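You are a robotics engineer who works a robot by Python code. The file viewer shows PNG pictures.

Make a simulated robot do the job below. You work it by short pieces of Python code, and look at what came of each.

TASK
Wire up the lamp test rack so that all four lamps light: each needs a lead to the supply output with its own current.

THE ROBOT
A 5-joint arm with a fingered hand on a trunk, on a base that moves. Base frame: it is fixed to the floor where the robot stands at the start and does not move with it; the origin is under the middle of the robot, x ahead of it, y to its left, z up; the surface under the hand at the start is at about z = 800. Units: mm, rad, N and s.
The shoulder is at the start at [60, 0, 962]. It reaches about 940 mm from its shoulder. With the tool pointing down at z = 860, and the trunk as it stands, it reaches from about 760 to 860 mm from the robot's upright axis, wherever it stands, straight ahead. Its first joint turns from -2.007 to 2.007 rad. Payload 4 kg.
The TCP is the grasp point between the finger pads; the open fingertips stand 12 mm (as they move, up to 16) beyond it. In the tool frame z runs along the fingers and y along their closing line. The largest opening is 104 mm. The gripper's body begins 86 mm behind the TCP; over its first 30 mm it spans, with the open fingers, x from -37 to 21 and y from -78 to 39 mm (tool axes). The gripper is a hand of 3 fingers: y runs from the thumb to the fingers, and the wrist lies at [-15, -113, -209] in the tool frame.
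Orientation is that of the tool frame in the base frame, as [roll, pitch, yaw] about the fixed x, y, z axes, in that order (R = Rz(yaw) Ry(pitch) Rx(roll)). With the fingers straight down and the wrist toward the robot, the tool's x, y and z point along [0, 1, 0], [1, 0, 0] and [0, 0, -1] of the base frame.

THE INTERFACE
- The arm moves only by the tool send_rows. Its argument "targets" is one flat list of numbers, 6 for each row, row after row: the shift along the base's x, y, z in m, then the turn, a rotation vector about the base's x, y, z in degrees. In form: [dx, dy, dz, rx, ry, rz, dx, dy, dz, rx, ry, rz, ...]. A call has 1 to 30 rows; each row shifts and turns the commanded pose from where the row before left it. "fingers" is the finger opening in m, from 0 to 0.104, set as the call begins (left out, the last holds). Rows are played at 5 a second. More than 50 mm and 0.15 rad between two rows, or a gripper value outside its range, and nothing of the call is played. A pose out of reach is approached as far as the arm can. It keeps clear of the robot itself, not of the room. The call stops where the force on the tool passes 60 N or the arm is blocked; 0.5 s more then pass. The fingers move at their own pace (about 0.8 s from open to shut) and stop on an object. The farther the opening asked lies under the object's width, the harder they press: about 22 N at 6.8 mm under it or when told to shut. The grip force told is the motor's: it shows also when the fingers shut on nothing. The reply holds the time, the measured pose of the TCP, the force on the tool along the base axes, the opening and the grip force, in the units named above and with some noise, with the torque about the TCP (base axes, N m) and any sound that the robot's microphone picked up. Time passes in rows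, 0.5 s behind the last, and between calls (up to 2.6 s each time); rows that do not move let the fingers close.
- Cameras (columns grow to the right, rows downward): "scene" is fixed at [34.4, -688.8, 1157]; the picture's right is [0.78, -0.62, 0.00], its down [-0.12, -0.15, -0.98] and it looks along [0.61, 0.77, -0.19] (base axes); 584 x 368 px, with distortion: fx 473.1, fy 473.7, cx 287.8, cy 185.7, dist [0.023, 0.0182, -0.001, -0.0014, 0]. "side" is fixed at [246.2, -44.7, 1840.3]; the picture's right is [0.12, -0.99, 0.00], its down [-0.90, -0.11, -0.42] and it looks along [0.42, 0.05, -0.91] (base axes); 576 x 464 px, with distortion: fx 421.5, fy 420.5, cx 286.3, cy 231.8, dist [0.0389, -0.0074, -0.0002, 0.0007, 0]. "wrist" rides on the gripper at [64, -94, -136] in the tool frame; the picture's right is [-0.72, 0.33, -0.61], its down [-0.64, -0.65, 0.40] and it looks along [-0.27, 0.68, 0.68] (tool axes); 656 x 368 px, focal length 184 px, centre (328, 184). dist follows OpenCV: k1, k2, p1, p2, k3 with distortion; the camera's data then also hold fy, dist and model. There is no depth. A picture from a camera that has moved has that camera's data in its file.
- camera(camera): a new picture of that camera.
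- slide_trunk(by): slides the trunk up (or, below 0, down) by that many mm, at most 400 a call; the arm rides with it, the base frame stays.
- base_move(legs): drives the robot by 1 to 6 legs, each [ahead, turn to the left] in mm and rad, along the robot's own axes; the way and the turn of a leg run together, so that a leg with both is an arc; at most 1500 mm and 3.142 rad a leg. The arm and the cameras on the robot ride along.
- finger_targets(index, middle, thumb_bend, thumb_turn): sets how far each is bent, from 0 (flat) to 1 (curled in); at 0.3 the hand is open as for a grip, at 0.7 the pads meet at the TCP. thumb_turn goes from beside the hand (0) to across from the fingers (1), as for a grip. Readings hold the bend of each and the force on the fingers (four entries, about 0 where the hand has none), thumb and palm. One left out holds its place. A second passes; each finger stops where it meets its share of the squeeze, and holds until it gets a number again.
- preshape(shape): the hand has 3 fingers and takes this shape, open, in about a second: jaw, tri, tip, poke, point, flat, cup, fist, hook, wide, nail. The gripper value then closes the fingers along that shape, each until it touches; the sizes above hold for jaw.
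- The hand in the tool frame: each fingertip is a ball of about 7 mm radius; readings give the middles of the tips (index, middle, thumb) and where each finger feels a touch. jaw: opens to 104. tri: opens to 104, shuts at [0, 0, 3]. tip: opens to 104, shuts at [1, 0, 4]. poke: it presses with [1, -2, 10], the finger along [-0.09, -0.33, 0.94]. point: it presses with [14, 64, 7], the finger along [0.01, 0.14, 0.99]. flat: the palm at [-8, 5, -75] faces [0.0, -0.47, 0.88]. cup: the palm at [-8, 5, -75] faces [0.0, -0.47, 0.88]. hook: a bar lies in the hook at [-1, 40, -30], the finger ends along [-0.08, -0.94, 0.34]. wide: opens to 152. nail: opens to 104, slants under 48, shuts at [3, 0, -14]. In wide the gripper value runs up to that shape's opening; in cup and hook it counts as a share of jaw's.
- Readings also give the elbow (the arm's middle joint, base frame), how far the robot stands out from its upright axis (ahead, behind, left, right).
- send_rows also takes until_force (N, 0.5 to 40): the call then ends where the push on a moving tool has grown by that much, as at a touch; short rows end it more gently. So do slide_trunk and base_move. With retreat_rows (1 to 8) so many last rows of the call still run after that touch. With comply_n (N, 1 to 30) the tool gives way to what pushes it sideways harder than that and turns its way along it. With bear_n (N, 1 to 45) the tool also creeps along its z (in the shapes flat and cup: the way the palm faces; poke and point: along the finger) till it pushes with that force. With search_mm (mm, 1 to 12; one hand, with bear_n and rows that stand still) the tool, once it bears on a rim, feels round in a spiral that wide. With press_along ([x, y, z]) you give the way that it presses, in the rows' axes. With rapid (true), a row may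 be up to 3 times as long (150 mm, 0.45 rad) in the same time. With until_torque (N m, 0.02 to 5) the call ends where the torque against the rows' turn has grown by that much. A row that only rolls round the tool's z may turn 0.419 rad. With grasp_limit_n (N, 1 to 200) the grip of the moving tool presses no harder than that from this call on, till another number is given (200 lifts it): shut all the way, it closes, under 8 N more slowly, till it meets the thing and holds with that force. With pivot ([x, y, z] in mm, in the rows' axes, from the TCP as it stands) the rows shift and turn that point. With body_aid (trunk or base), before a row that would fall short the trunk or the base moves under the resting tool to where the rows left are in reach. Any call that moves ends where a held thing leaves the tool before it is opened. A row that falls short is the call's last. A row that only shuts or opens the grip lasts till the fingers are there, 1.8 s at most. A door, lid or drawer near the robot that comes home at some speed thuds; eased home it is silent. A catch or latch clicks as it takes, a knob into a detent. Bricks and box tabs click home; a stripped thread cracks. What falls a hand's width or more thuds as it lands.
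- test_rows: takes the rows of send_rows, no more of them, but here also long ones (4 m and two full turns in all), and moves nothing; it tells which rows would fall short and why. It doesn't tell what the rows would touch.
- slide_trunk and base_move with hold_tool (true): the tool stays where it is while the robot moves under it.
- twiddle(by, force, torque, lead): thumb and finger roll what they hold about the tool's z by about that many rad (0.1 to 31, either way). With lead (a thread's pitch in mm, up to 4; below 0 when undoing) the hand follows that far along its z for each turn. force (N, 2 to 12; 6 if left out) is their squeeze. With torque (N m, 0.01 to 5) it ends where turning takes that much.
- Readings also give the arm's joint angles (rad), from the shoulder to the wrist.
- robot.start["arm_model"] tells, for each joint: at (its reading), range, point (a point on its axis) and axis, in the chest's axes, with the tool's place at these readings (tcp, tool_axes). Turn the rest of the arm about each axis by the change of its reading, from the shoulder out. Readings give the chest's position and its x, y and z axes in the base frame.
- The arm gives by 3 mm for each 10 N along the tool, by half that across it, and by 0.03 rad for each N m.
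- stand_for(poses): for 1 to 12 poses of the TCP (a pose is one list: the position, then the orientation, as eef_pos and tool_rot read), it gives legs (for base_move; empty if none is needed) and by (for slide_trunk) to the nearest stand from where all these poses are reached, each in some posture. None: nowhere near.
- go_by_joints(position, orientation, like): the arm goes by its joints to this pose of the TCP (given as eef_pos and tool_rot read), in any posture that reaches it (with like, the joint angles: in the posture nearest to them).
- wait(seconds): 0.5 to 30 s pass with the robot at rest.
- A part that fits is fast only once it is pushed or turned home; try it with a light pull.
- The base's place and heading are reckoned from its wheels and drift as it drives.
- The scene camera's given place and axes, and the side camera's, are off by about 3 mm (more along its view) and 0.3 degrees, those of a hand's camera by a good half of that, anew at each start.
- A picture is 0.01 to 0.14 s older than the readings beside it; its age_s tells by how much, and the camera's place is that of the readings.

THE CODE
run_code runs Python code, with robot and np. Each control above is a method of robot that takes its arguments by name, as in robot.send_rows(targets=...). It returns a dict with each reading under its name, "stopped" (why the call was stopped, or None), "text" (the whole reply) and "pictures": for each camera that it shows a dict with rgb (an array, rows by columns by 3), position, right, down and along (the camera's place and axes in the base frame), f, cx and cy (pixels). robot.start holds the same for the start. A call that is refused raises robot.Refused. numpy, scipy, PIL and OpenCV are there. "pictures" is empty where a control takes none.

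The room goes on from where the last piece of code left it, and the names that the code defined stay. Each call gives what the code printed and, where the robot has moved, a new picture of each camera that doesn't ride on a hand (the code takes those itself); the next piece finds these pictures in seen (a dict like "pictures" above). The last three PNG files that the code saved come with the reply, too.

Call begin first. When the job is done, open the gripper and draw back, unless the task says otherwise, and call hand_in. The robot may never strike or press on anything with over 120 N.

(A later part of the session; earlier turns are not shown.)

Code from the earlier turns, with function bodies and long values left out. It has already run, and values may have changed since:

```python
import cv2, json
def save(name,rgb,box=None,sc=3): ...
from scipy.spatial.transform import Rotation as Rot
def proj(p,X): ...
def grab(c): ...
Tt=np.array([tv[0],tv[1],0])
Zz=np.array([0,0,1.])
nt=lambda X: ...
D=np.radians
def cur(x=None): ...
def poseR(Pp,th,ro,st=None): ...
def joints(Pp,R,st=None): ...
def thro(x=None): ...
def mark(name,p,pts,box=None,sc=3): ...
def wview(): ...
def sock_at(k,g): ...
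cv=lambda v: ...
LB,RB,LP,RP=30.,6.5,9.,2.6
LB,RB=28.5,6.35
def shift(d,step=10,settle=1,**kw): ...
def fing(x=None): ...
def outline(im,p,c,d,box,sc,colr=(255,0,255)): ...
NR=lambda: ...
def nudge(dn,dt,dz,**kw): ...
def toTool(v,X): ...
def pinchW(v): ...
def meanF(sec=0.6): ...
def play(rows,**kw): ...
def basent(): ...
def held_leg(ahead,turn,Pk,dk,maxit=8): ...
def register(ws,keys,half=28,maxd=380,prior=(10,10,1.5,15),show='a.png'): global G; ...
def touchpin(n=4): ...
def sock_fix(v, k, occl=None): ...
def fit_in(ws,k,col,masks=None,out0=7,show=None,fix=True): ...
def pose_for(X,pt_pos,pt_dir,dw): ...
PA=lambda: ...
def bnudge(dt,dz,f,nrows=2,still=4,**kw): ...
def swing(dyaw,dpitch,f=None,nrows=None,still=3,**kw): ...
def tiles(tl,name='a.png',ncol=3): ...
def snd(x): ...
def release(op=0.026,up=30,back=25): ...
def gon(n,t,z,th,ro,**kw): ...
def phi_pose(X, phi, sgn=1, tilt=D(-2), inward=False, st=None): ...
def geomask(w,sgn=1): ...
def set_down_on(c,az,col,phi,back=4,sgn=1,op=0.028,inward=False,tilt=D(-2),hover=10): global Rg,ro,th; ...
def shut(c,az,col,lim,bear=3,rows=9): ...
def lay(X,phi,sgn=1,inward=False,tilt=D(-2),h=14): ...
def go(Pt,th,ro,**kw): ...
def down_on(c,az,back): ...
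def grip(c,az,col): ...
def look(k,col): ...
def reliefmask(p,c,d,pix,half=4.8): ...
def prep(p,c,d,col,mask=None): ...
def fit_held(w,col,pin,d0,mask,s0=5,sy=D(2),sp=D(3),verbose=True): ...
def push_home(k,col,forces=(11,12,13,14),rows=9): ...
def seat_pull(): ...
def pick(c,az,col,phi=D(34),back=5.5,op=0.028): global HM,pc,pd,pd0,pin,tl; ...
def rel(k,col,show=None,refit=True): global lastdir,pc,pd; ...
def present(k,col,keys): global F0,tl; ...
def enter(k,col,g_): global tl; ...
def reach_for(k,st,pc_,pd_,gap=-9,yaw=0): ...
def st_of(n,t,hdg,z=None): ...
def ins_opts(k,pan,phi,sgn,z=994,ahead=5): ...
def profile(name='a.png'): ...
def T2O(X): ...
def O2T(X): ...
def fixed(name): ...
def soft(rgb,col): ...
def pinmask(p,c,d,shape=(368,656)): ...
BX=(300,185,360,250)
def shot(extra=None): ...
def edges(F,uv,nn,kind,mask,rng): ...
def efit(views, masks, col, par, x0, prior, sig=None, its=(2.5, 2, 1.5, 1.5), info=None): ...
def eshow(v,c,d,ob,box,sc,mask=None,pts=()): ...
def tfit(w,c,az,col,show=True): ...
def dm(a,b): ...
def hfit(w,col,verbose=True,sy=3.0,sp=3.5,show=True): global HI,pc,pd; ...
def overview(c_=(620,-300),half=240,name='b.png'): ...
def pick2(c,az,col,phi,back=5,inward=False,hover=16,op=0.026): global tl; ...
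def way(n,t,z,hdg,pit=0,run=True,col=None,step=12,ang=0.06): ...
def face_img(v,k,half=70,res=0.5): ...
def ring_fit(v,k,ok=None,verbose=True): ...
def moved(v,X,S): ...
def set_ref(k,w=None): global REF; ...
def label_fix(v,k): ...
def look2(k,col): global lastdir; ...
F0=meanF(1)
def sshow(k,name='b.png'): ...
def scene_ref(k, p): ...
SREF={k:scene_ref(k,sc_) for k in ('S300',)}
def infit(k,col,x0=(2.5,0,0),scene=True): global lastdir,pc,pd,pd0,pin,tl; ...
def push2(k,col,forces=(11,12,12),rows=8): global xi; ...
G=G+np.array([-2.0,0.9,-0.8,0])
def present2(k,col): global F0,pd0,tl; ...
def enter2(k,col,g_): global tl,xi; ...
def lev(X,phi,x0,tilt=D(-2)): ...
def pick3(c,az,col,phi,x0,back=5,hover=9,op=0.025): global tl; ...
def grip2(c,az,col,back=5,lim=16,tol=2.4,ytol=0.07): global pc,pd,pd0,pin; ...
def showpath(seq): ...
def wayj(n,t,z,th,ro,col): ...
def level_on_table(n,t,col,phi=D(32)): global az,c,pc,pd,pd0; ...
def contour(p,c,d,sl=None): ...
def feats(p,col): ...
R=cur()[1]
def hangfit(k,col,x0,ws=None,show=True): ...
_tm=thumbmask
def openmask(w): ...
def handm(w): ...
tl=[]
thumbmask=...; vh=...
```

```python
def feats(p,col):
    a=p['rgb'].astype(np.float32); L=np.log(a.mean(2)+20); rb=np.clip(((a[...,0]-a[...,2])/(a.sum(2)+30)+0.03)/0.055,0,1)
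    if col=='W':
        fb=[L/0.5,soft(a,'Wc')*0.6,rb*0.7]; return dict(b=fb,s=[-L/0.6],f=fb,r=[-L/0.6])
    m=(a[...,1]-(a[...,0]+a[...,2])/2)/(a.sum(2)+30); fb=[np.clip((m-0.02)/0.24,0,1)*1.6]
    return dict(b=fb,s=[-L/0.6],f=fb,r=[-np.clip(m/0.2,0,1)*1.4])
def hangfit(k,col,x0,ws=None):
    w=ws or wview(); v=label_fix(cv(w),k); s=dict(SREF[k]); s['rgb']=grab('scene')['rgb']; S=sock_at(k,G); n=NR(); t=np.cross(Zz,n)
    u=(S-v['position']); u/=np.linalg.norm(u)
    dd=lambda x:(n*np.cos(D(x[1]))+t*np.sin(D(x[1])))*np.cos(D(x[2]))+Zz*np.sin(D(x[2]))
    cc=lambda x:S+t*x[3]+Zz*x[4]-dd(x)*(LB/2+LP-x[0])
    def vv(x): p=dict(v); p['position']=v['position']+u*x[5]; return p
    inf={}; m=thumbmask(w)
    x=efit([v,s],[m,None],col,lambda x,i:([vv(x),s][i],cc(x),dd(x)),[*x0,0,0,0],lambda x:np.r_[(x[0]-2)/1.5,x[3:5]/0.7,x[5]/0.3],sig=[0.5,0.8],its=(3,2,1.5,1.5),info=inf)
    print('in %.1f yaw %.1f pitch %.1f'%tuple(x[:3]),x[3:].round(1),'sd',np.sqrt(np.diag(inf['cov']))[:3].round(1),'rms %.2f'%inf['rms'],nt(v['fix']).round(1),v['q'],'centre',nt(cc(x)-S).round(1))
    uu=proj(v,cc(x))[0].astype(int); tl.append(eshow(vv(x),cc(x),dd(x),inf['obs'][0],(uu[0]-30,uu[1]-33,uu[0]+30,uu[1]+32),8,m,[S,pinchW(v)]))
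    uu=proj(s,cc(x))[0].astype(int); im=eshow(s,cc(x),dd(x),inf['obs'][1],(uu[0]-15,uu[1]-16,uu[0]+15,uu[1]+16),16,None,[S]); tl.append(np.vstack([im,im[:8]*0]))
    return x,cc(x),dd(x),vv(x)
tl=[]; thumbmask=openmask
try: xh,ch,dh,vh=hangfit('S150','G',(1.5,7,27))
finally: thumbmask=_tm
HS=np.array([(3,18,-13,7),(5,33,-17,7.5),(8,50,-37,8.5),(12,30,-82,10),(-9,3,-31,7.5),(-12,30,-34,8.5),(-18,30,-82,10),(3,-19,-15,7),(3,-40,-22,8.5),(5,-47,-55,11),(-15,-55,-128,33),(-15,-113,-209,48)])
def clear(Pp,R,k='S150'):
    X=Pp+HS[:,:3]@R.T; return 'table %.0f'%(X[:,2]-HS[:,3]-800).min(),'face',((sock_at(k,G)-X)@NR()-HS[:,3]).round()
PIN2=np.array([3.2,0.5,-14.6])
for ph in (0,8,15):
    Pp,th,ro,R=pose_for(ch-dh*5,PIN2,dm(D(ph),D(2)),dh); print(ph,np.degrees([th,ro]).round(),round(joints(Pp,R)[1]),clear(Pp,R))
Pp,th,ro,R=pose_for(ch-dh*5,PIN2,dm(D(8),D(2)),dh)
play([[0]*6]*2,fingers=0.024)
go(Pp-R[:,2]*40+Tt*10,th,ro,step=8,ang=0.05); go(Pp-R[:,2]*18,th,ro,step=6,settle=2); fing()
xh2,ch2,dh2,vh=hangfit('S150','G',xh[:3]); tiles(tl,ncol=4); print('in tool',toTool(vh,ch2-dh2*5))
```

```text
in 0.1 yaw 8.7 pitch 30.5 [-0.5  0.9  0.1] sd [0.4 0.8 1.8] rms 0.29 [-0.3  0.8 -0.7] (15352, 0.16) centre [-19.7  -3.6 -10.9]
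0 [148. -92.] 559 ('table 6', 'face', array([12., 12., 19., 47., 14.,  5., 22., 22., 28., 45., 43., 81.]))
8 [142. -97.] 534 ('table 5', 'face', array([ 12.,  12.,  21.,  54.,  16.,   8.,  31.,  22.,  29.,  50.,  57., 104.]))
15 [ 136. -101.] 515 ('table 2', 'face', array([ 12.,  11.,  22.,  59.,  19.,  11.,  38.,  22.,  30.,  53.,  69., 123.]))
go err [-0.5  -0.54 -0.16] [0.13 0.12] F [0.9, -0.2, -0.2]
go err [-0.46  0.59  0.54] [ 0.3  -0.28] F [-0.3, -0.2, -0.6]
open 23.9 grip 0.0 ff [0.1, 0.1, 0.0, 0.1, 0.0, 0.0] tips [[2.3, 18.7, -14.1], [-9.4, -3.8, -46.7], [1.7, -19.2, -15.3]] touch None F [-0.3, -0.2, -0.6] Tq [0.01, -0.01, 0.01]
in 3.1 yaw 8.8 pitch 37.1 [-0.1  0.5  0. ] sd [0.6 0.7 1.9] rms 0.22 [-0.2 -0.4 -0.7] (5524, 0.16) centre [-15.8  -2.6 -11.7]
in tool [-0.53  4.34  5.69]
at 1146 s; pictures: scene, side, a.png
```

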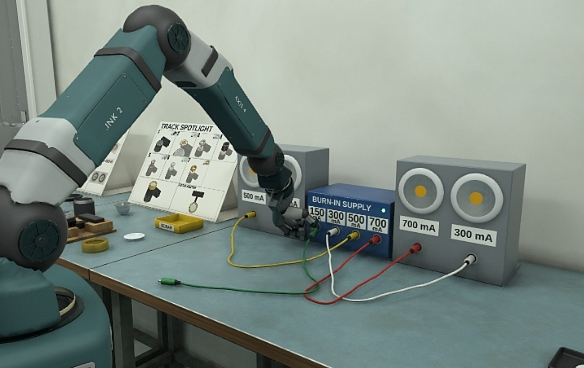

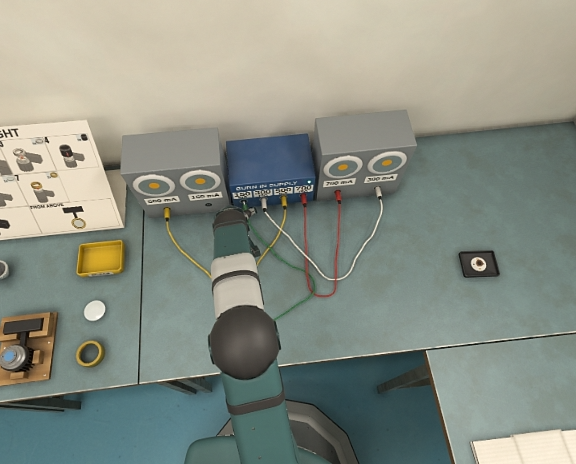

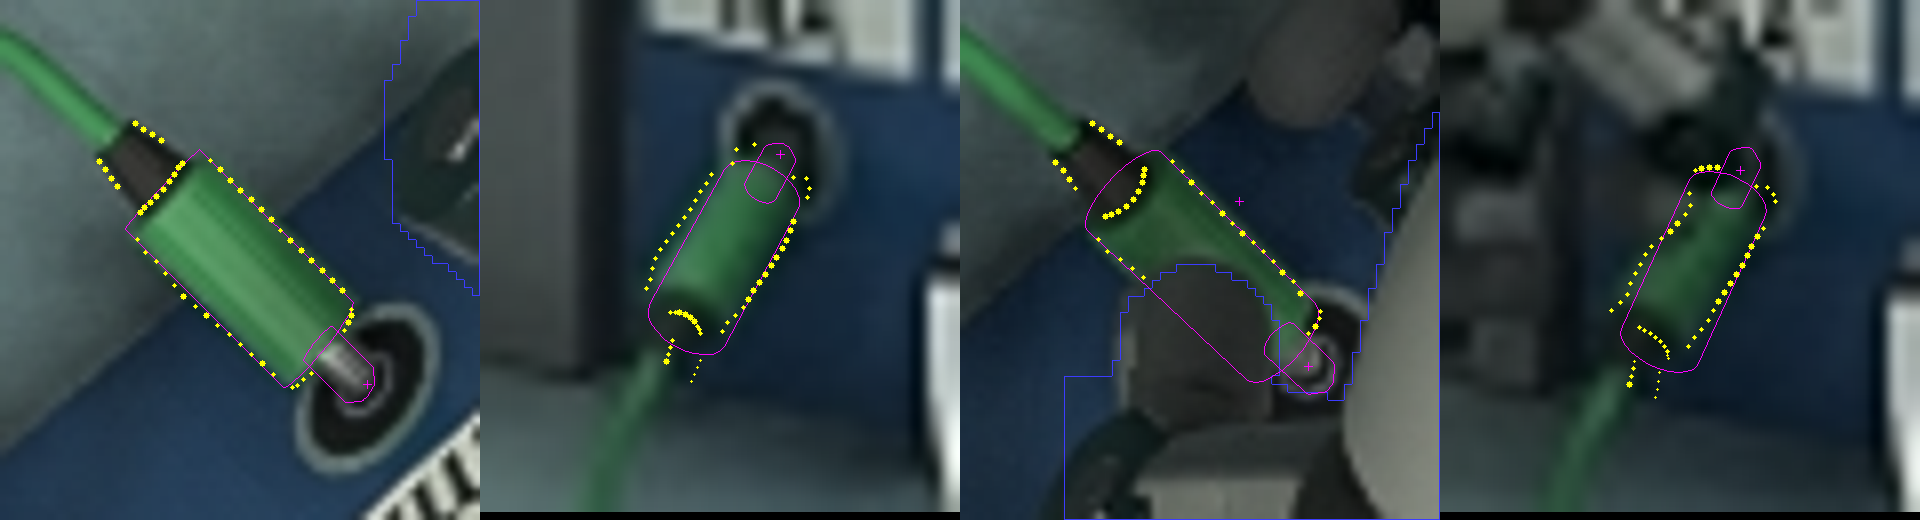

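```python
wA=wview(); PA_=cur()[0].copy()
shift(-R[:,2]*22+Tt*35-NR()*8,step=8,settle=2); wB=wview(); sB=grab('scene')['rgb']
def jointhang(k,col,ws,masks,srgb,x0):
    vs=[label_fix(cv(w),k) for w in ws]; s=dict(SREF[k]); s['rgb']=srgb; S=sock_at(k,G); n=NR(); t=np.cross(Zz,n); m=len(ws)
    dd=lambda x:(n*np.cos(D(x[1]))+t*np.sin(D(x[1])))*np.cos(D(x[2]))+Zz*np.sin(D(x[2]))
    cc=lambda x:S+t*x[3]+Zz*x[4]-dd(x)*(LB/2+LP-x[0])
    def vv(x,i):
        if i==m: return s
        p=dict(vs[i]); p['position']=p['position']+x[5+3*i:8+3*i]; return p
    def pr(x):
        r=[(x[0]-1)/1.5,x[3]/1,x[4]/1]
        for i in range(m):
            u=S-vs[i]['position']; u/=np.linalg.norm(u); d=x[5+3*i:8+3*i]; r+=list((d-u*(d@u))/0.3)+[(d@u)/0.6]
        return np.array(r)
    inf={}; x=efit(vs+[s],masks+[None],col,lambda x,i:(vv(x,i),cc(x),dd(x)),[*x0,0,0]+[0]*3*m,pr,sig=[0.5]*m+[0.8],its=(3,2,1.5,1.5),info=inf)
    print('in %.1f yaw %.1f pitch %.1f'%tuple(x[:3]),x[3:].round(1),'centre',nt(cc(x)-S).round(1))
    for i in range(m):
        uu=proj(vs[i],cc(x))[0].astype(int); tl.append(eshow(vv(x,i),cc(x),dd(x),inf['obs'][i],(uu[0]-30,uu[1]-33,uu[0]+30,uu[1]+32),8,masks[i],[S]))
    uu=proj(s,cc(x))[0].astype(int); im=eshow(s,cc(x),dd(x),inf['obs'][m],(uu[0]-15,uu[1]-16,uu[0]+15,uu[1]+16),16,None,[S]); tl.append(np.vstack([im,im[:8]*0]))
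    return x,cc(x),dd(x),[vv(x,i) for i in range(m)]
tl=[]; xh,ch,dh,vs_=jointhang('S150','G',[wA,wB],[thumbmask(wA),openmask(wB)],sB,(1,8,30)); tiles(tl); print(toTool(vs_[0],ch-dh*5))
```

```text
in 1.1 yaw 9.3 pitch 35.9 [-0.1  2.4  0.1 -0.2  0.1  0.   0.4 -0.3] centre [-17.7  -3.1 -10.6]
[0.32 3.12 3.98]
at 1148 s; pictures: scene, side, a.png
```

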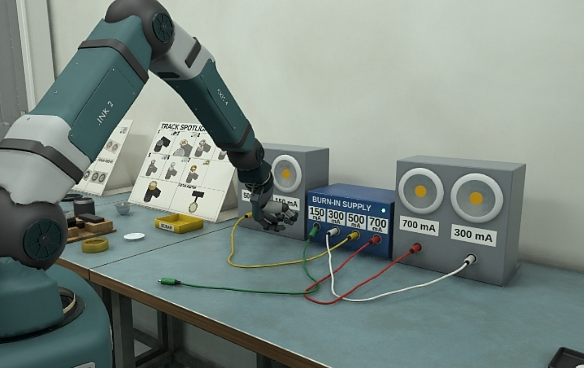

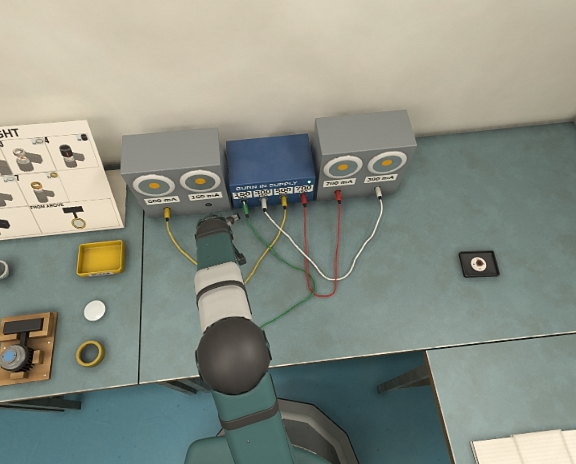

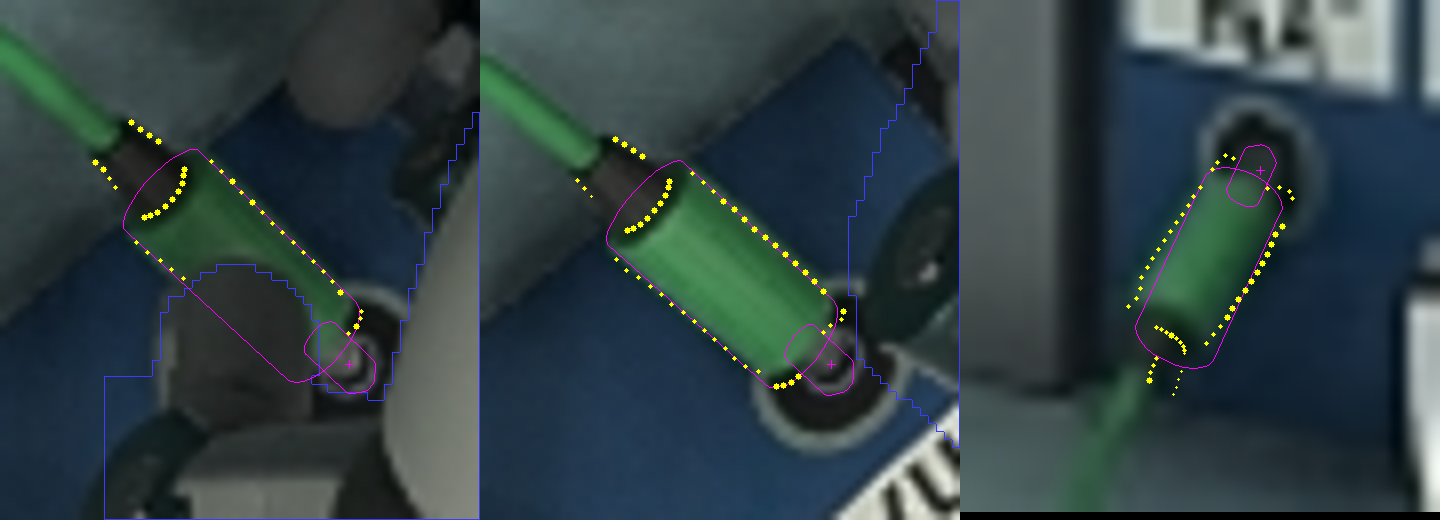

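```python
S=sock_at('S150',G); n=NR(); t=np.cross(Zz,n)
dh=(n*np.cos(D(8.7))+t*np.sin(D(8.7)))*np.cos(D(30))+Zz*np.sin(D(30)); ch=S-n*18.4-t*3.2-Zz*10.7
PIN2=np.array([3.2,0.5,-14.3]); Xg=ch-dh*5
Pp,th,ro,R=pose_for(Xg,PIN2,dm(D(6),D(2)),dh)
go(Pp-R[:,2]*30,th,ro,step=8); go(Pp-R[:,2]*13,th,ro,step=5,settle=2)
def err_tool():
    v=label_fix(cv(wview()),'S150'); e=toTool(v,Xg)-PIN2; print('target in tool minus pinch',e,nt(v['fix']).round(1),v['q']); return e,v
e,v=err_tool(); R=cur()[1]; shift(R@(e-[0,0,4]),step=1.5,settle=2,until_force=2.0); fing()
e,v=err_tool(); shift(R@e,step=1.0,settle=2,until_force=2.0); fing()
e,v=err_tool(); tl=[outline(mark(None,v,[S,pinchW(v)],BX,8),v,ch,dh,BX,8)]
s=dict(SREF['S150']); s['rgb']=grab('scene')['rgb']; uu=proj(s,ch)[0].astype(int); box=(uu[0]-20,uu[1]-21,uu[0]+20,uu[1]+22); im=outline(mark(None,s,[S],box,12),s,ch,dh,box,12); tl.append(np.vstack([im,im[:4]*0])); tiles(tl,ncol=2)
```

```text
go err [1.12 0.72 1.26] [-0.04 -0.16] F [0.9, -0.1, -0.1]
go err [-0.16  0.03 -1.09] [ 0.13 -0.1 ] F [-0.4, 0.4, -0.8]
target in tool minus pinch [-1.49  0.99 11.13] [-0.1 -0.2 -0.6] (5557, 0.15)
open 23.9 grip 0.1 ff [0.1, 0.0, 0.0, 0.0, 0.1, 0.1] tips [[2.3, 18.7, -14.1], [-9.4, -3.8, -46.7], [1.7, -19.2, -15.3]] touch None F [0.5, 0.4, 0.4] Tq [-0.02, -0.02, -0.05]
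target in tool minus pinch [-0.22  0.54  5.04] [-0.2 -0.6 -0.8] (5457, 0.13)
open 23.9 grip 0.1 ff [0.0, 0.1, 0.1, 0.1, 0.0, 0.0] tips [[2.3, 18.7, -14.1], [-9.4, -3.8, -46.7], [1.7, -19.2, -15.3]] touch None F [0.3, 0.2, 0.1] Tq [0.02, -0.03, -0.03]
target in tool minus pinch [-1.07  0.42  0.33] [-0.2 -0.6 -0.7] (5603, 0.16)
at 1154 s; pictures: scene, side, a.png
```

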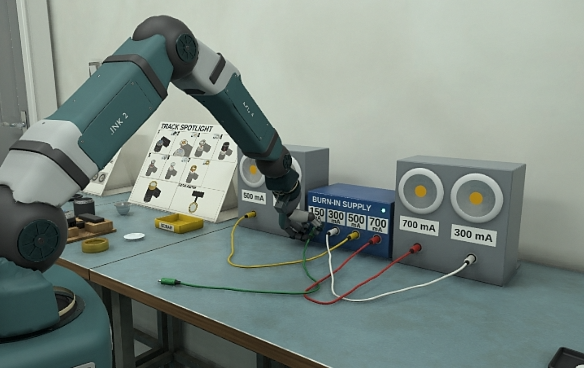

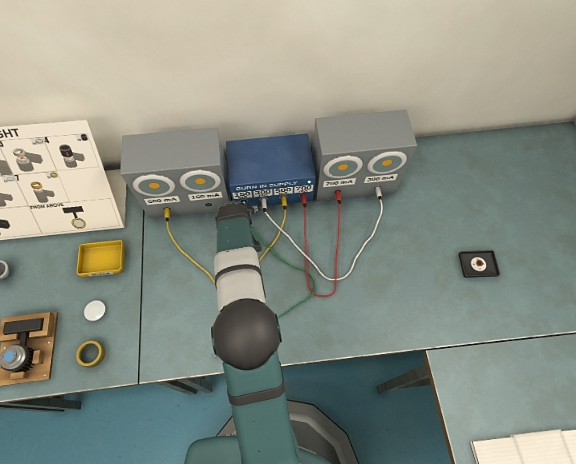

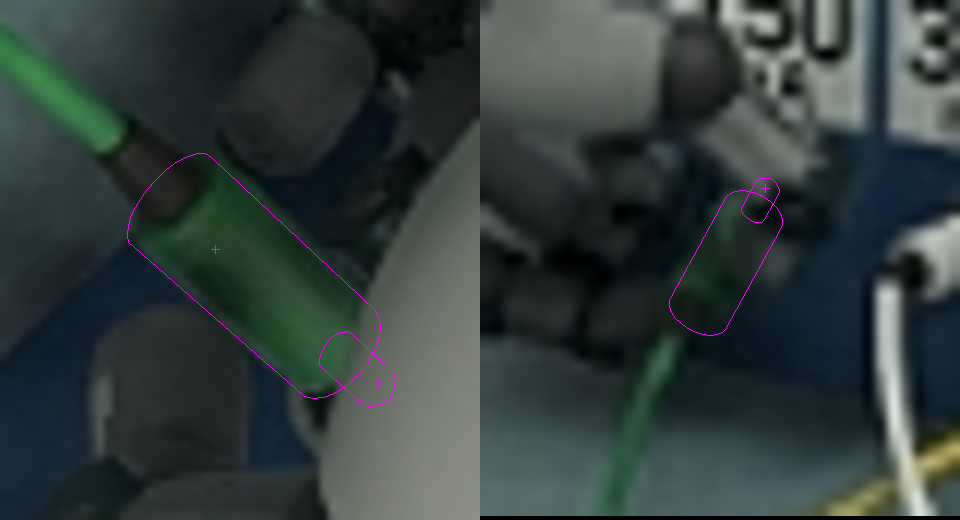

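```python
x=play([[0]*6]*12,fingers=0.0,grasp_limit_n=7); fing()
pin=PIN2.copy(); pd0=dm(D(6),D(2)); pd=pd0.copy(); pc=PIN2+pd*6
tl=[]; pinT=touchpin(3); print(pinT); fing(); pin=(pin+pinT)/2
hfit(wview(),'G'); look2('S150','G'); tiles(tl)
```

```text
open 8.0 grip 6.7 ff [6.1, 0.1, 0.0, 0.0, 6.2, 0.1] tips [[3.8, 10.1, -14.3], [-7.4, -2.8, -58.8], [3.0, -12.7, -15.6]] touch [[3.7, 4.8, -14.3], None, [3.0, -8.7, -15.0]] F [-1.4, 0.0, -0.3] Tq [0.02, -0.03, -0.01]
[  3.57   0.53 -13.83]
open 8.0 grip 7.0 ff [6.0, 0.1, 0.1, 0.0, 6.3, 0.1] tips [[3.8, 10.1, -14.3], [-7.4, -2.8, -58.8], [3.0, -12.7, -15.6]] touch [[4.1, 5.0, -13.7], None, [3.7, -7.8, -15.7]] F [-0.7, -0.5, 0.2] Tq [0.03, 0.0, -0.02]
held c [ -1.5    1.06 -13.94] phi 5.7 yaw -0.7 tip [-24.63   0.79 -11.64] ahead 4.9 rms 0.31 sd [0.5 0.5 0.6 1.7 1.4]
gap 0.0 sock-tip t 0.5 z -0.5 | if on face: t 0.5 z -0.5 | fix [-0.2 -0.6 -0.7] (5703, 0.14) | yaw 5.9 pitch 29.6 | tip tool [-24.5   1.1 -11.4] ahead 4.7
at 1159 s; pictures: scene, side, a.png
```

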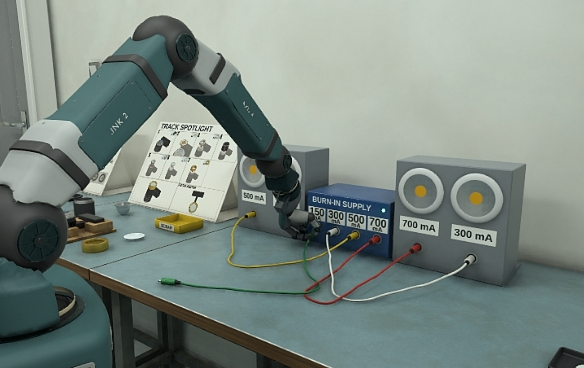

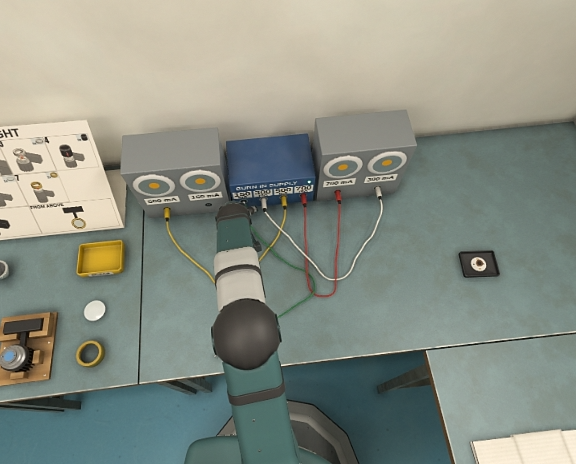

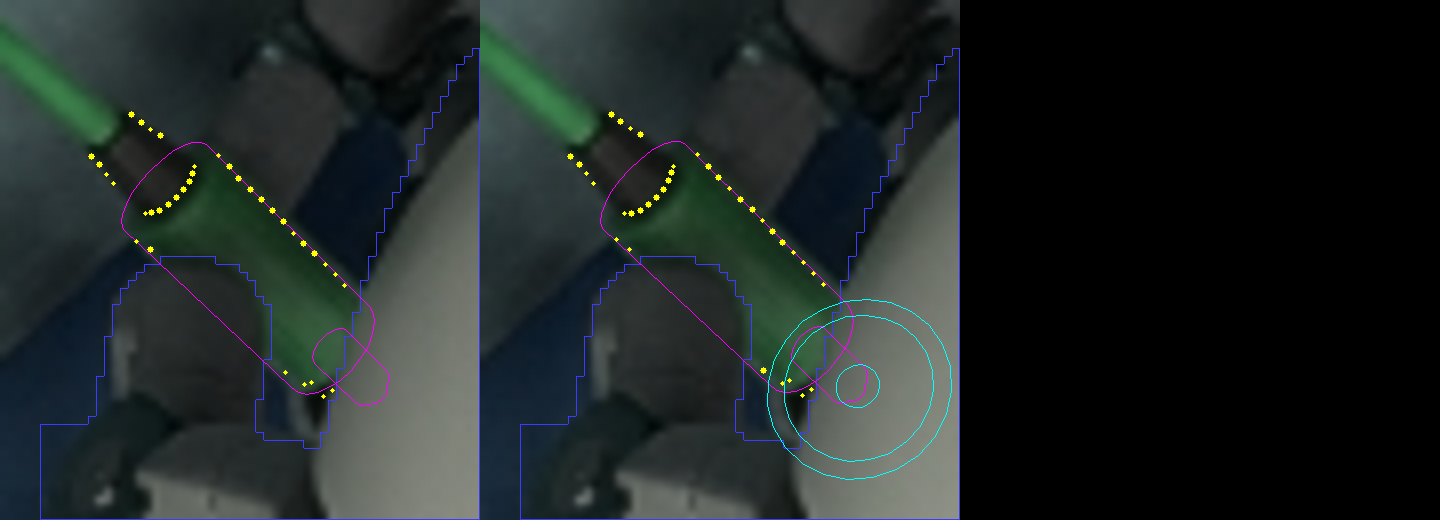

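```python
def arc_step(k,yaw1,pit1,phi1,f=2.5,nrows=6):
    # pivot about the pin's tip; the hand takes the pose in which the plug lies at phi1 in the grip
    P0,_=cur(); t0,r0=thro(); Ra=poseR(P0,t0,r0); Lp=(pc-pin)@pd+LB/2+LP-1; p0=pc-pd*((pc-pin)@pd)
    d0=Ra@pd; X=P0+Ra@(p0+pd*Lp); n=NR(); t=np.cross(Zz,n)
    y0=np.degrees(np.arctan2(d0@t,d0@n)); e0=np.degrees(np.arcsin(d0[2])); f0=np.degrees(np.arctan2(pd[2],-pd[0])); b0=np.arcsin(pd[1])
    rows=[];pp,RR=P0,Ra
    for i in range(1,nrows+1):
        s=i/nrows; y=D(y0+(yaw1-y0)*s); e=D(e0+(pit1-e0)*s); dw=(n*np.cos(y)+t*np.sin(y))*np.cos(e)+Zz*np.sin(e); dt=dm(D(f0+(phi1-f0)*s),b0)
        p,th,ro,R=pose_for(X-dw*Lp,p0,dt,dw); rows.append(list((p-pp)/1000)+list(np.degrees(Rot.from_matrix(R@RR.T).as_rotvec()))); pp,RR=p,R
    print(clear(pp,RR,k)); play(rows+[[0]*6]*3,bear_n=f,press_along=PA()); return dt,p0+dt*((pc-pin)@pd)
tl=[]
try:
    for (y_,e_,f_) in ((4.5,23,11),(3,16,16)):
        pd,pc=arc_step('S150',y_,e_,f_); pd0=pd.copy(); fing(); look2('S150','G')
finally: tiles(tl)
sshow('S150')
```

```text
('table 8', 'face', array([15., 15., 24., 53., 16.,  9., 28., 22., 28., 45., 47., 84.]))
open 7.4 grip 7.3 ff [6.4, 0.1, 0.0, 0.1, 6.7, 0.0] tips [[3.7, 9.1, -14.2], [-7.4, -2.8, -58.8], [3.2, -14.3, -15.4]] touch [[5.1, 5.6, -14.1], None, [2.7, -8.4, -15.8]] F [-2.0, -2.5, -1.2] Tq [0.04, -0.05, 0.02]
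gap -2.7 sock-tip t 1.0 z 2.5 | if on face: t 1.3 z 0.9 | fix [-0.1 -0.1 -0.4] (5481, 0.16) | yaw 3.4 pitch 20.1 | tip tool [-22.5   1.6  -8. ] ahead 3.3
('table 9', 'face', array([12., 13., 22., 50., 13.,  7., 24., 18., 23., 40., 39., 74.]))
open 7.4 grip 7.5 ff [6.4, 0.0, 0.0, 0.1, 6.9, 0.1] tips [[3.7, 9.1, -14.2], [-7.4, -2.8, -58.8], [3.5, -12.3, -15.0]] touch [[4.4, 5.6, -13.7], None, [2.8, -8.1, -14.7]] F [-3.3, -1.4, -1.5] Tq [0.0, -0.03, -0.03]
gap -1.7 sock-tip t 1.0 z 2.2 | if on face: t 1.3 z 1.1 | fix [-0.   0.3 -0.1] (5255, 0.14) | yaw 3.2 pitch 15.0 | tip tool [-22.    1.8  -6.7] ahead 3.2
at 1163 s; pictures: scene, side, a.png, b.png
```

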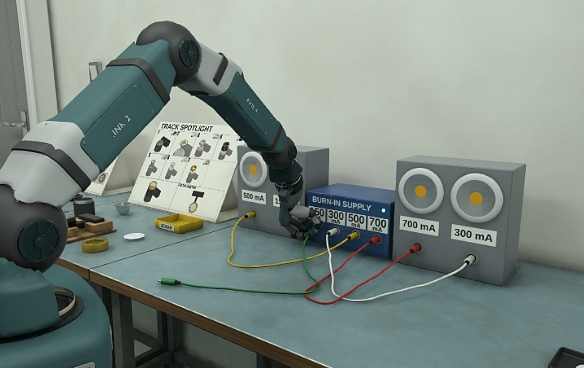

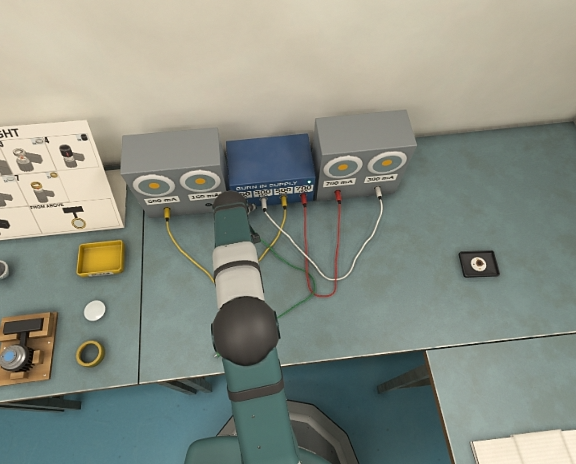

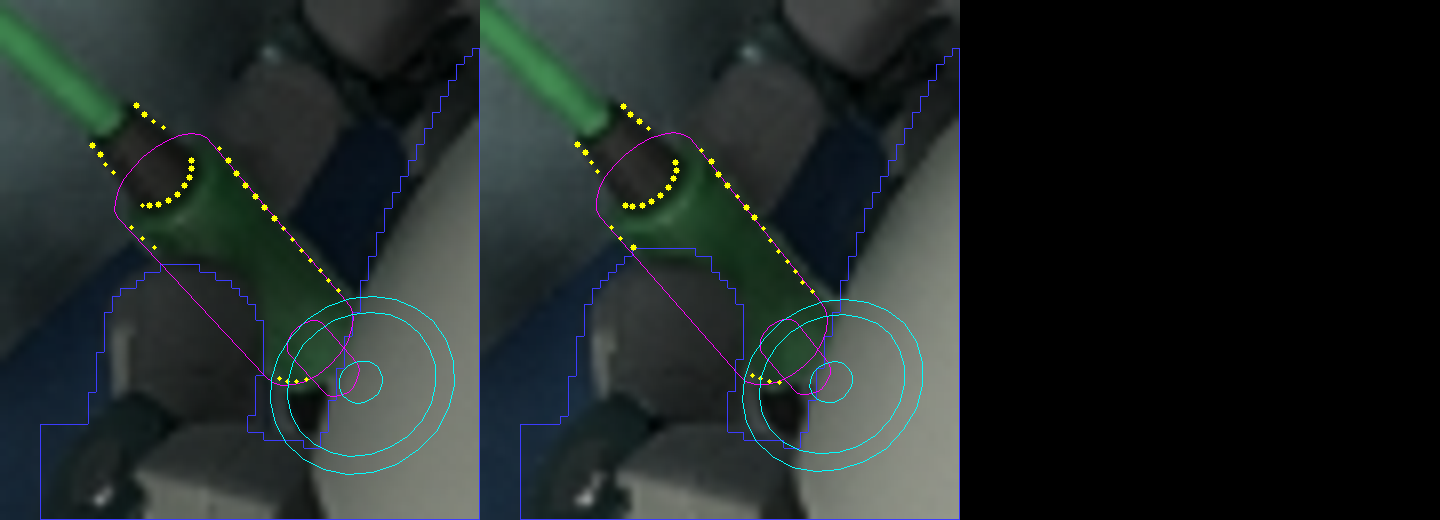

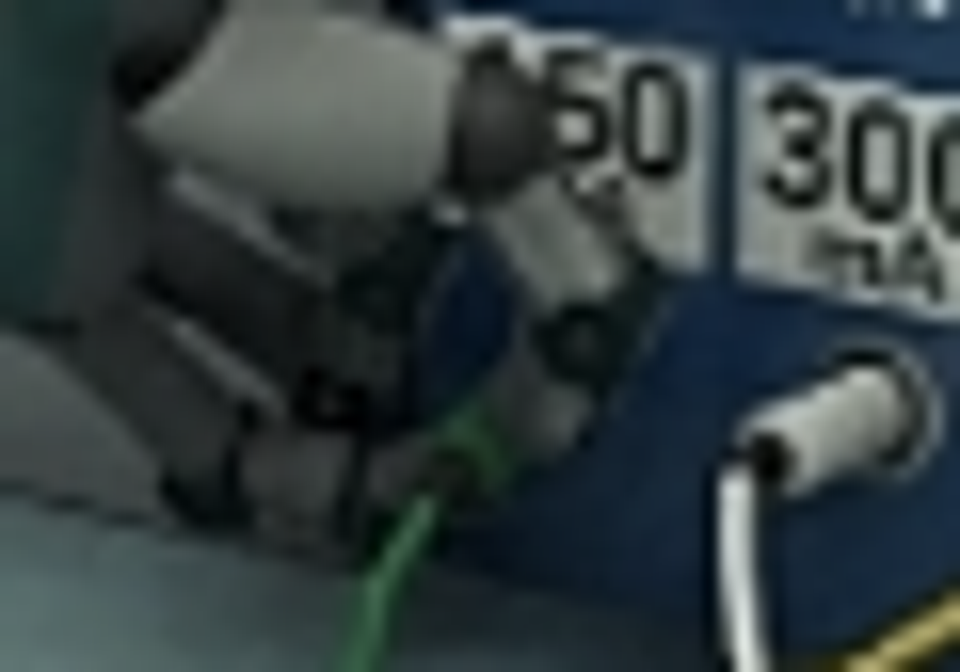

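```python
tl=[]
try:
    for (y_,e_,f_) in ((1.5,8,20.5),(0,1,25)):
        pd,pc=arc_step('S150',y_,e_,f_,f=2.0); pd0=pd.copy(); fing(); look2('S150','G')
    print(meanF()-F0); xi=infit('S150','G',(2.5,0,2))
finally: tiles(tl,ncol=4)
```

```text
('table 13', 'face', array([15., 17., 26., 51., 14.,  9., 24., 19., 23., 38., 33., 61.]))
open 7.4 grip 6.7 ff [6.4, 0.0, 0.0, 0.0, 6.6, 0.0] tips [[3.7, 9.1, -14.2], [-7.4, -2.8, -58.8], [3.5, -12.3, -15.0]] touch [[3.6, 4.6, -14.4], None, [3.3, -8.3, -14.9]] F [-1.4, -0.8, -1.2] Tq [0.0, -0.02, 0.01]
gap -1.0 sock-tip t 0.7 z 1.3 | if on face: t 0.8 z 0.6 | fix [-0.   0.1 -0.1] (5007, 0.16) | yaw 1.3 pitch 8.9 | tip tool [-21.6   1.5  -4.9] ahead 3.4
('table 15', 'face', array([18., 21., 31., 53., 15., 12., 26., 20., 22., 36., 28., 50.]))
open 7.3 grip 6.5 ff [6.3, 0.1, 0.0, 0.1, 6.7, 0.0] tips [[4.0, 10.9, -14.7], [-7.4, -2.8, -58.8], [3.5, -12.3, -15.0]] touch [[3.4, 5.0, -14.0], None, [2.4, -7.6, -15.9]] F [-1.8, -1.4, 0.0] Tq [-0.01, 0.02, -0.02]
gap -1.5 sock-tip t 1.1 z 0.4 | if on face: t 1.3 z -0.9 | fix [-0.3 -0.3 -0.4] (4530, 0.17) | yaw -0.5 pitch 4.2 | tip tool [-21.2   0.2  -4.1] ahead 3.3
[-2.62 -1.    1.2 ]
in 1.2 yaw 0.4 pitch 4.3 [-0.7 -0.2 -0.5] sd [0.9 0.6 1.6] rms 0.33
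   phi 22.0 ahead 3.4
at 1168 s; pictures: scene, side, a.png
```

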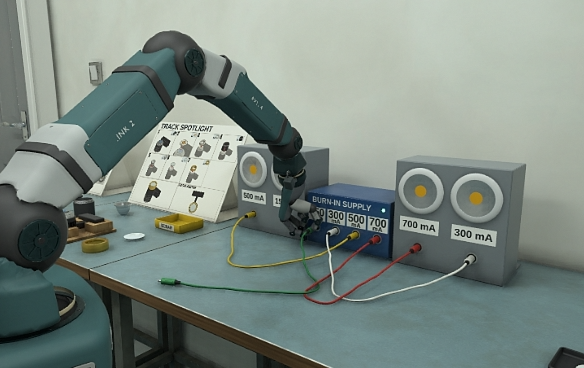

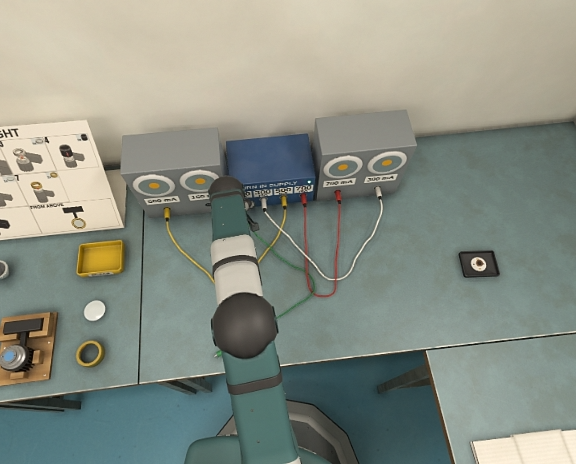

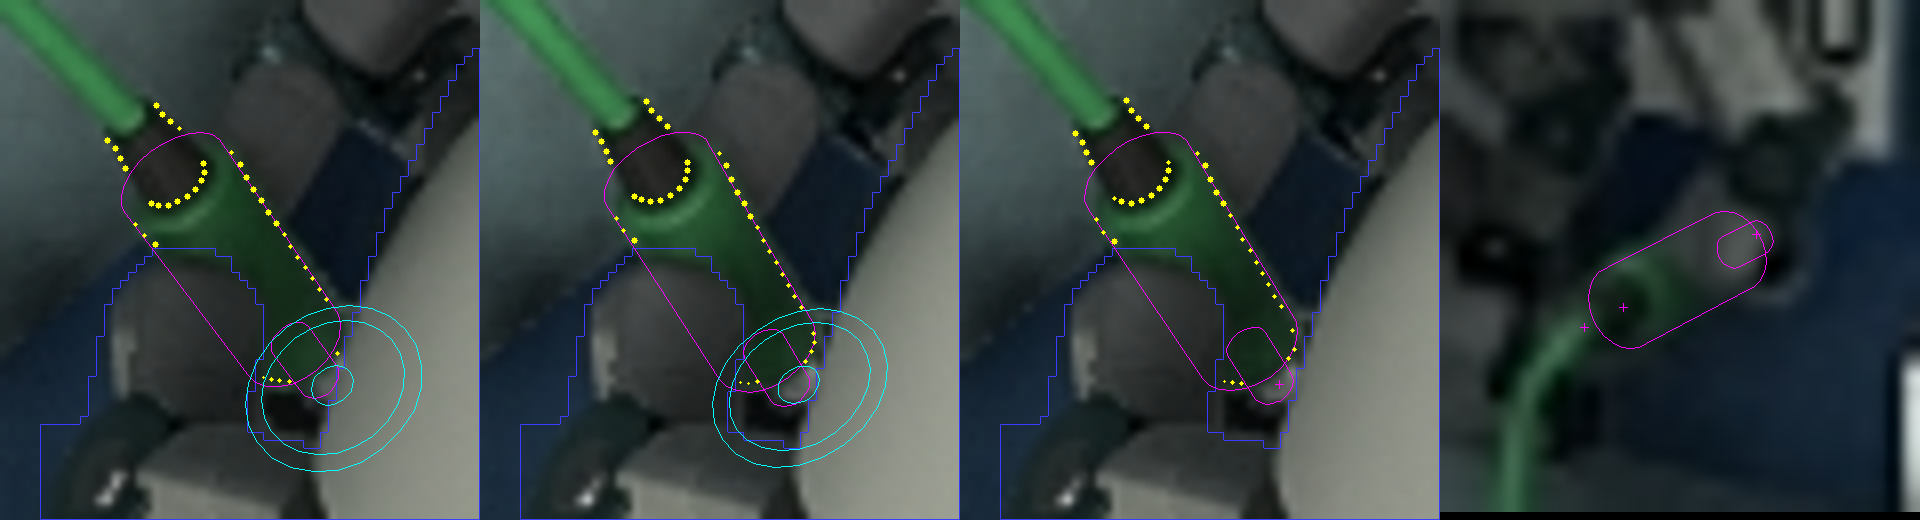

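```python
tl=[]
try:
    pd,pc=arc_step('S150',0,2.0,24,f=2.0,nrows=3); pd0=pd.copy()
    x=play([[0]*6]*5,fingers=0.0,grasp_limit_n=17,bear_n=2.5,press_along=PA()); fing(); xi=infit('S150','G',(1.5,0,2))
    x=play([[0]*6]*6,bear_n=5,press_along=PA()); fing(); print(meanF()-F0); xi=infit('S150','G',(2.5,0,2))
finally: tiles(tl,ncol=4)
```

```text
('table 16', 'face', array([17., 20., 30., 52., 14., 11., 25., 18., 20., 33., 25., 45.]))
open 5.5 grip 17.0 ff [15.3, 0.1, 0.0, 0.1, 15.6, 0.1] tips [[4.4, 8.8, -13.3], [-8.4, -2.7, -58.4], [1.8, -14.0, -15.1]] touch [[3.5, 5.6, -14.3], None, [2.4, -8.3, -14.8]] F [-1.2, -1.6, -1.0] Tq [0.0, -0.01, -0.04]
in 1.7 yaw -0.4 pitch 1.8 [-0.7 -0.2 -0.4] sd [0.9 0.7 1.6] rms 0.32
   phi 24.3 ahead 4.1
open 5.5 grip 16.7 ff [15.6, 0.0, 0.0, 0.1, 16.0, 0.0] tips [[4.4, 8.8, -13.3], [-8.4, -2.7, -58.4], [1.8, -14.0, -15.1]] touch [[2.1, 4.9, -14.4], None, [1.8, -7.3, -14.9]] F [-3.6, -2.2, 0.1] Tq [0.0, -0.03, 0.03]
[-4.02 -1.27  0.  ]
in 1.9 yaw 0.1 pitch 2.2 [-0.7 -0.1 -0.4] sd [0.9 0.7 1.6] rms 0.36
   phi 23.6 ahead 3.9
at 1173 s; pictures: scene, side, a.png
```

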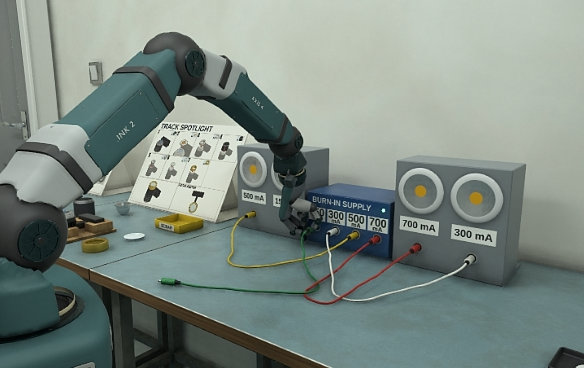

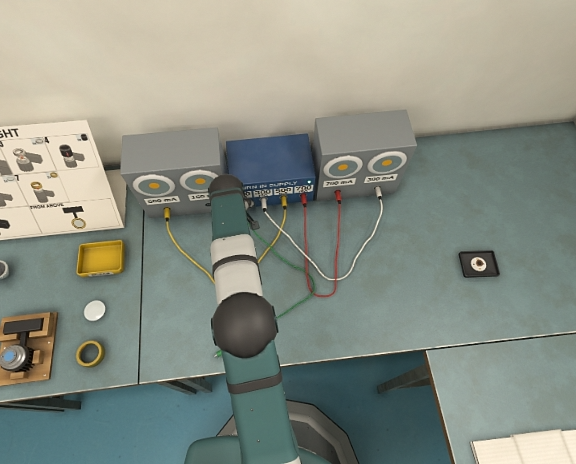

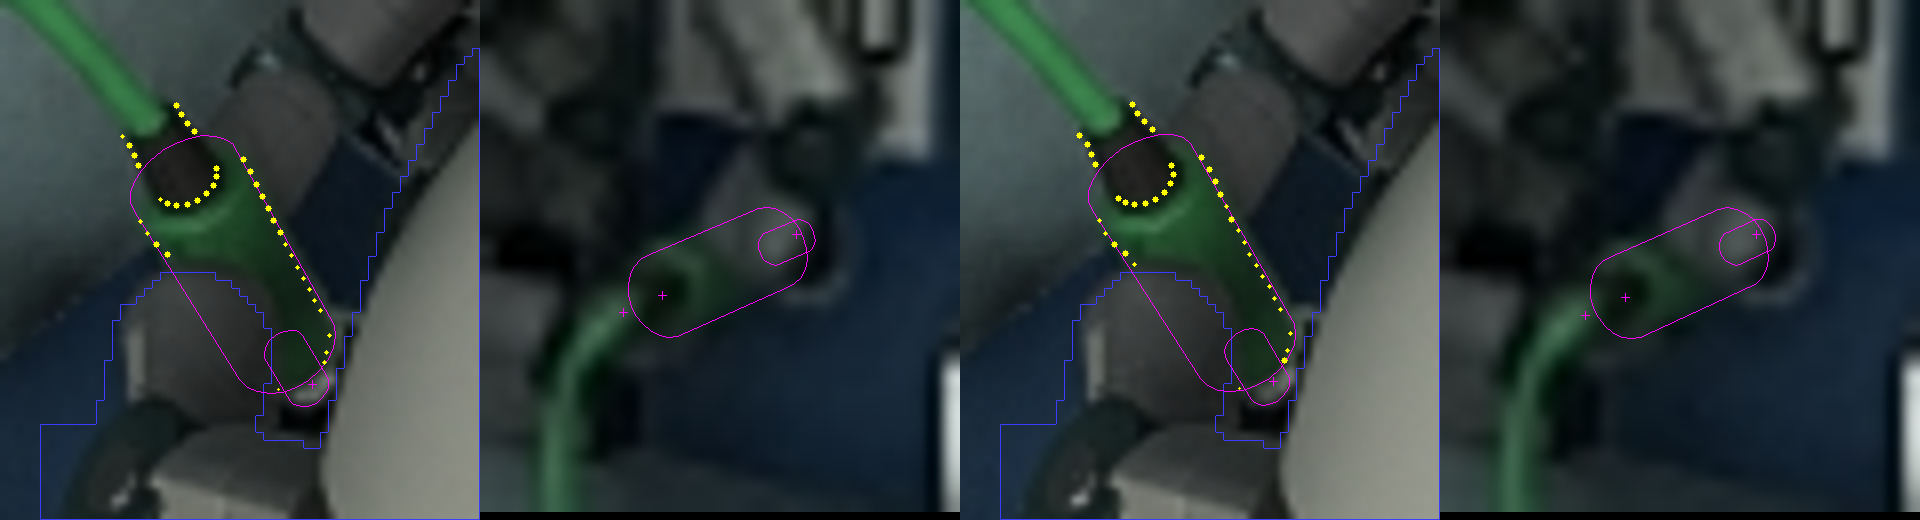

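```python
tl=[]
try:
    play([[0]*6],fingers=0.0,grasp_limit_n=19)
    ok=push2('S150','G',(11,12)); print(ok)
finally: tiles(tl,ncol=4)
```

```text
[] [-9.9 -1.2 -0.4] moved [2.2 0.8 0.1] 5.5 [20.5, 0.0, 0.0, 0.0, 19.9, 0.0] [[3.4, 7.9, -12.9], [-8.4, -2.7, -58.4], [2.2, -13.4, -15.7]] [[3.3, 4.5, -13.0], None, [1.7, -7.5, -15.8]]
in 3.3 yaw -0.7 pitch 1.3 [-0.6 -0.2 -0.5] sd [1.  0.7 1.7] rms 0.34
   phi 24.8 ahead 2.9
[] [-10.1  -1.2  -1.3] moved [1.6 0.6 0.1] 6.2 [22.3, 0.0, 0.0, 0.0, 20.5, 0.0] [[4.7, 7.8, -13.4], [-8.4, -2.7, -58.4], [2.7, -12.8, -16.3]] [[3.3, 4.3, -12.3], None, [3.2, -7.6, -15.2]]
in 4.3 yaw -1.0 pitch 2.3 [-0.5 -0.1 -0.4] sd [1.  0.7 1.9] rms 0.31
   phi 24.2 ahead 2.6
False
at 1177 s; pictures: scene, side, a.png
```

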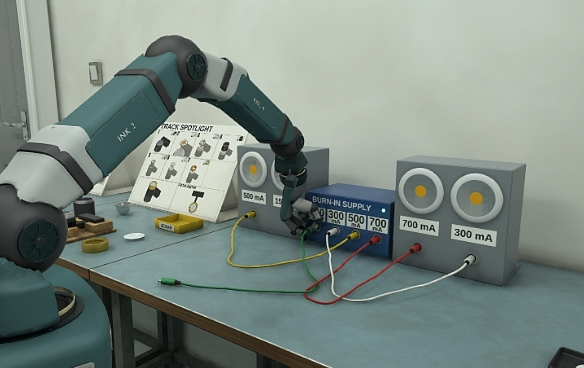

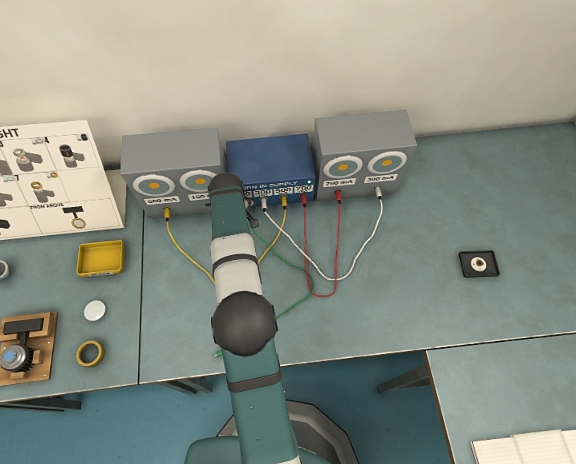

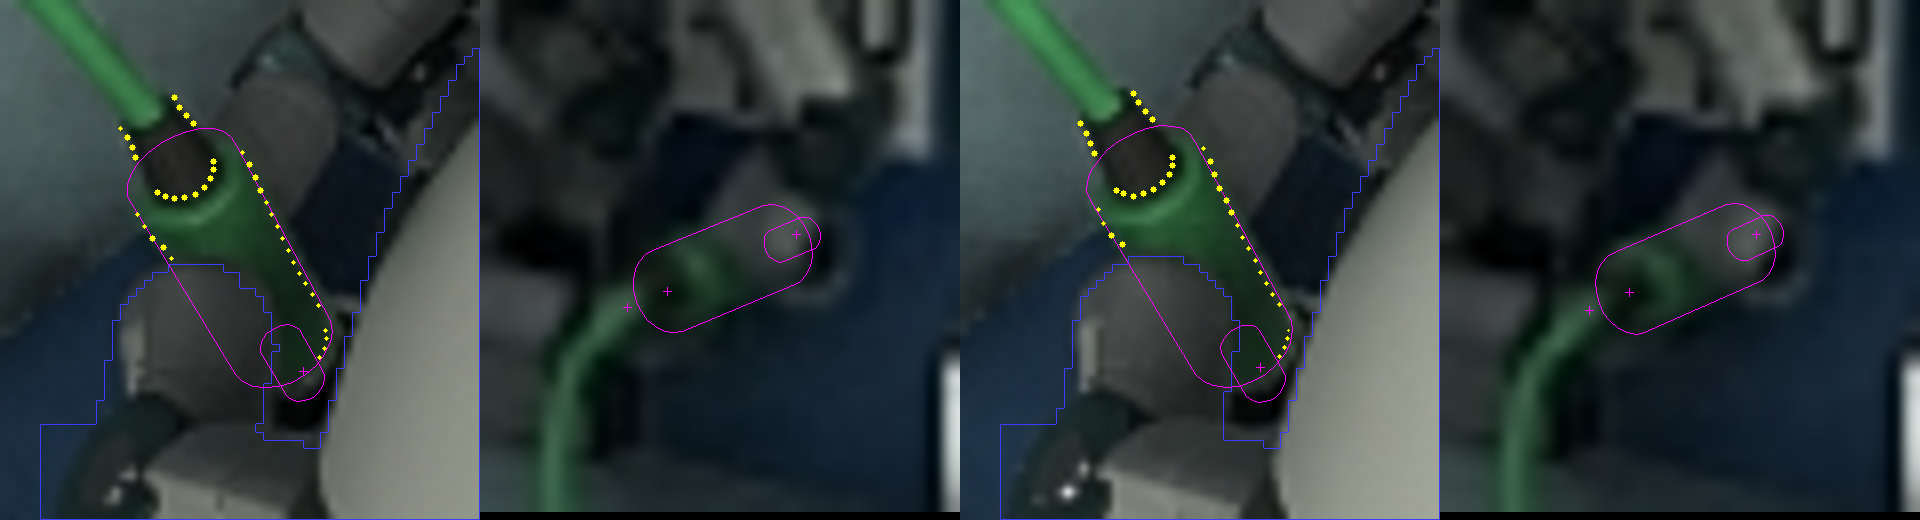

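```python
tl=[]
try:
    ok=push2('S150','G',(12,13,13),rows=9); print(ok)
finally: tiles(tl,ncol=4)
```

```text
[] [-12.1  -0.8  -0.6] moved [ 0.2 -0.4 -0.2] 6.2 [21.7, 0.1, 0.1, 0.1, 20.7, 0.0] [[4.7, 7.8, -13.4], [-8.4, -2.7, -58.4], [2.7, -12.8, -16.3]] [[3.2, 4.3, -12.8], None, [2.8, -8.0, -15.3]]
in 4.7 yaw -0.1 pitch 3.2 [-0.5 -0.1 -0.4] sd [0.9 0.7 1.9] rms 0.30
   phi 22.9 ahead 2.8
['heard: snap'] [-12.9  -0.9  -0.3] moved [ 4.  -0.1 -0.5] 6.2 [22.2, 0.0, 0.0, 0.1, 20.3, 0.1] [[4.7, 7.8, -13.4], [-8.4, -2.7, -58.4], [1.7, -13.2, -16.2]] [[2.0, 3.9, -13.3], None, [1.7, -7.8, -14.8]]
in 8.2 yaw -1.2 pitch 0.7 [-0.5 -0.2 -0.6] sd [1.  0.8 2. ] rms 0.37
   phi 25.6 ahead 2.5
True
at 1181 s; pictures: scene, side, a.png
```

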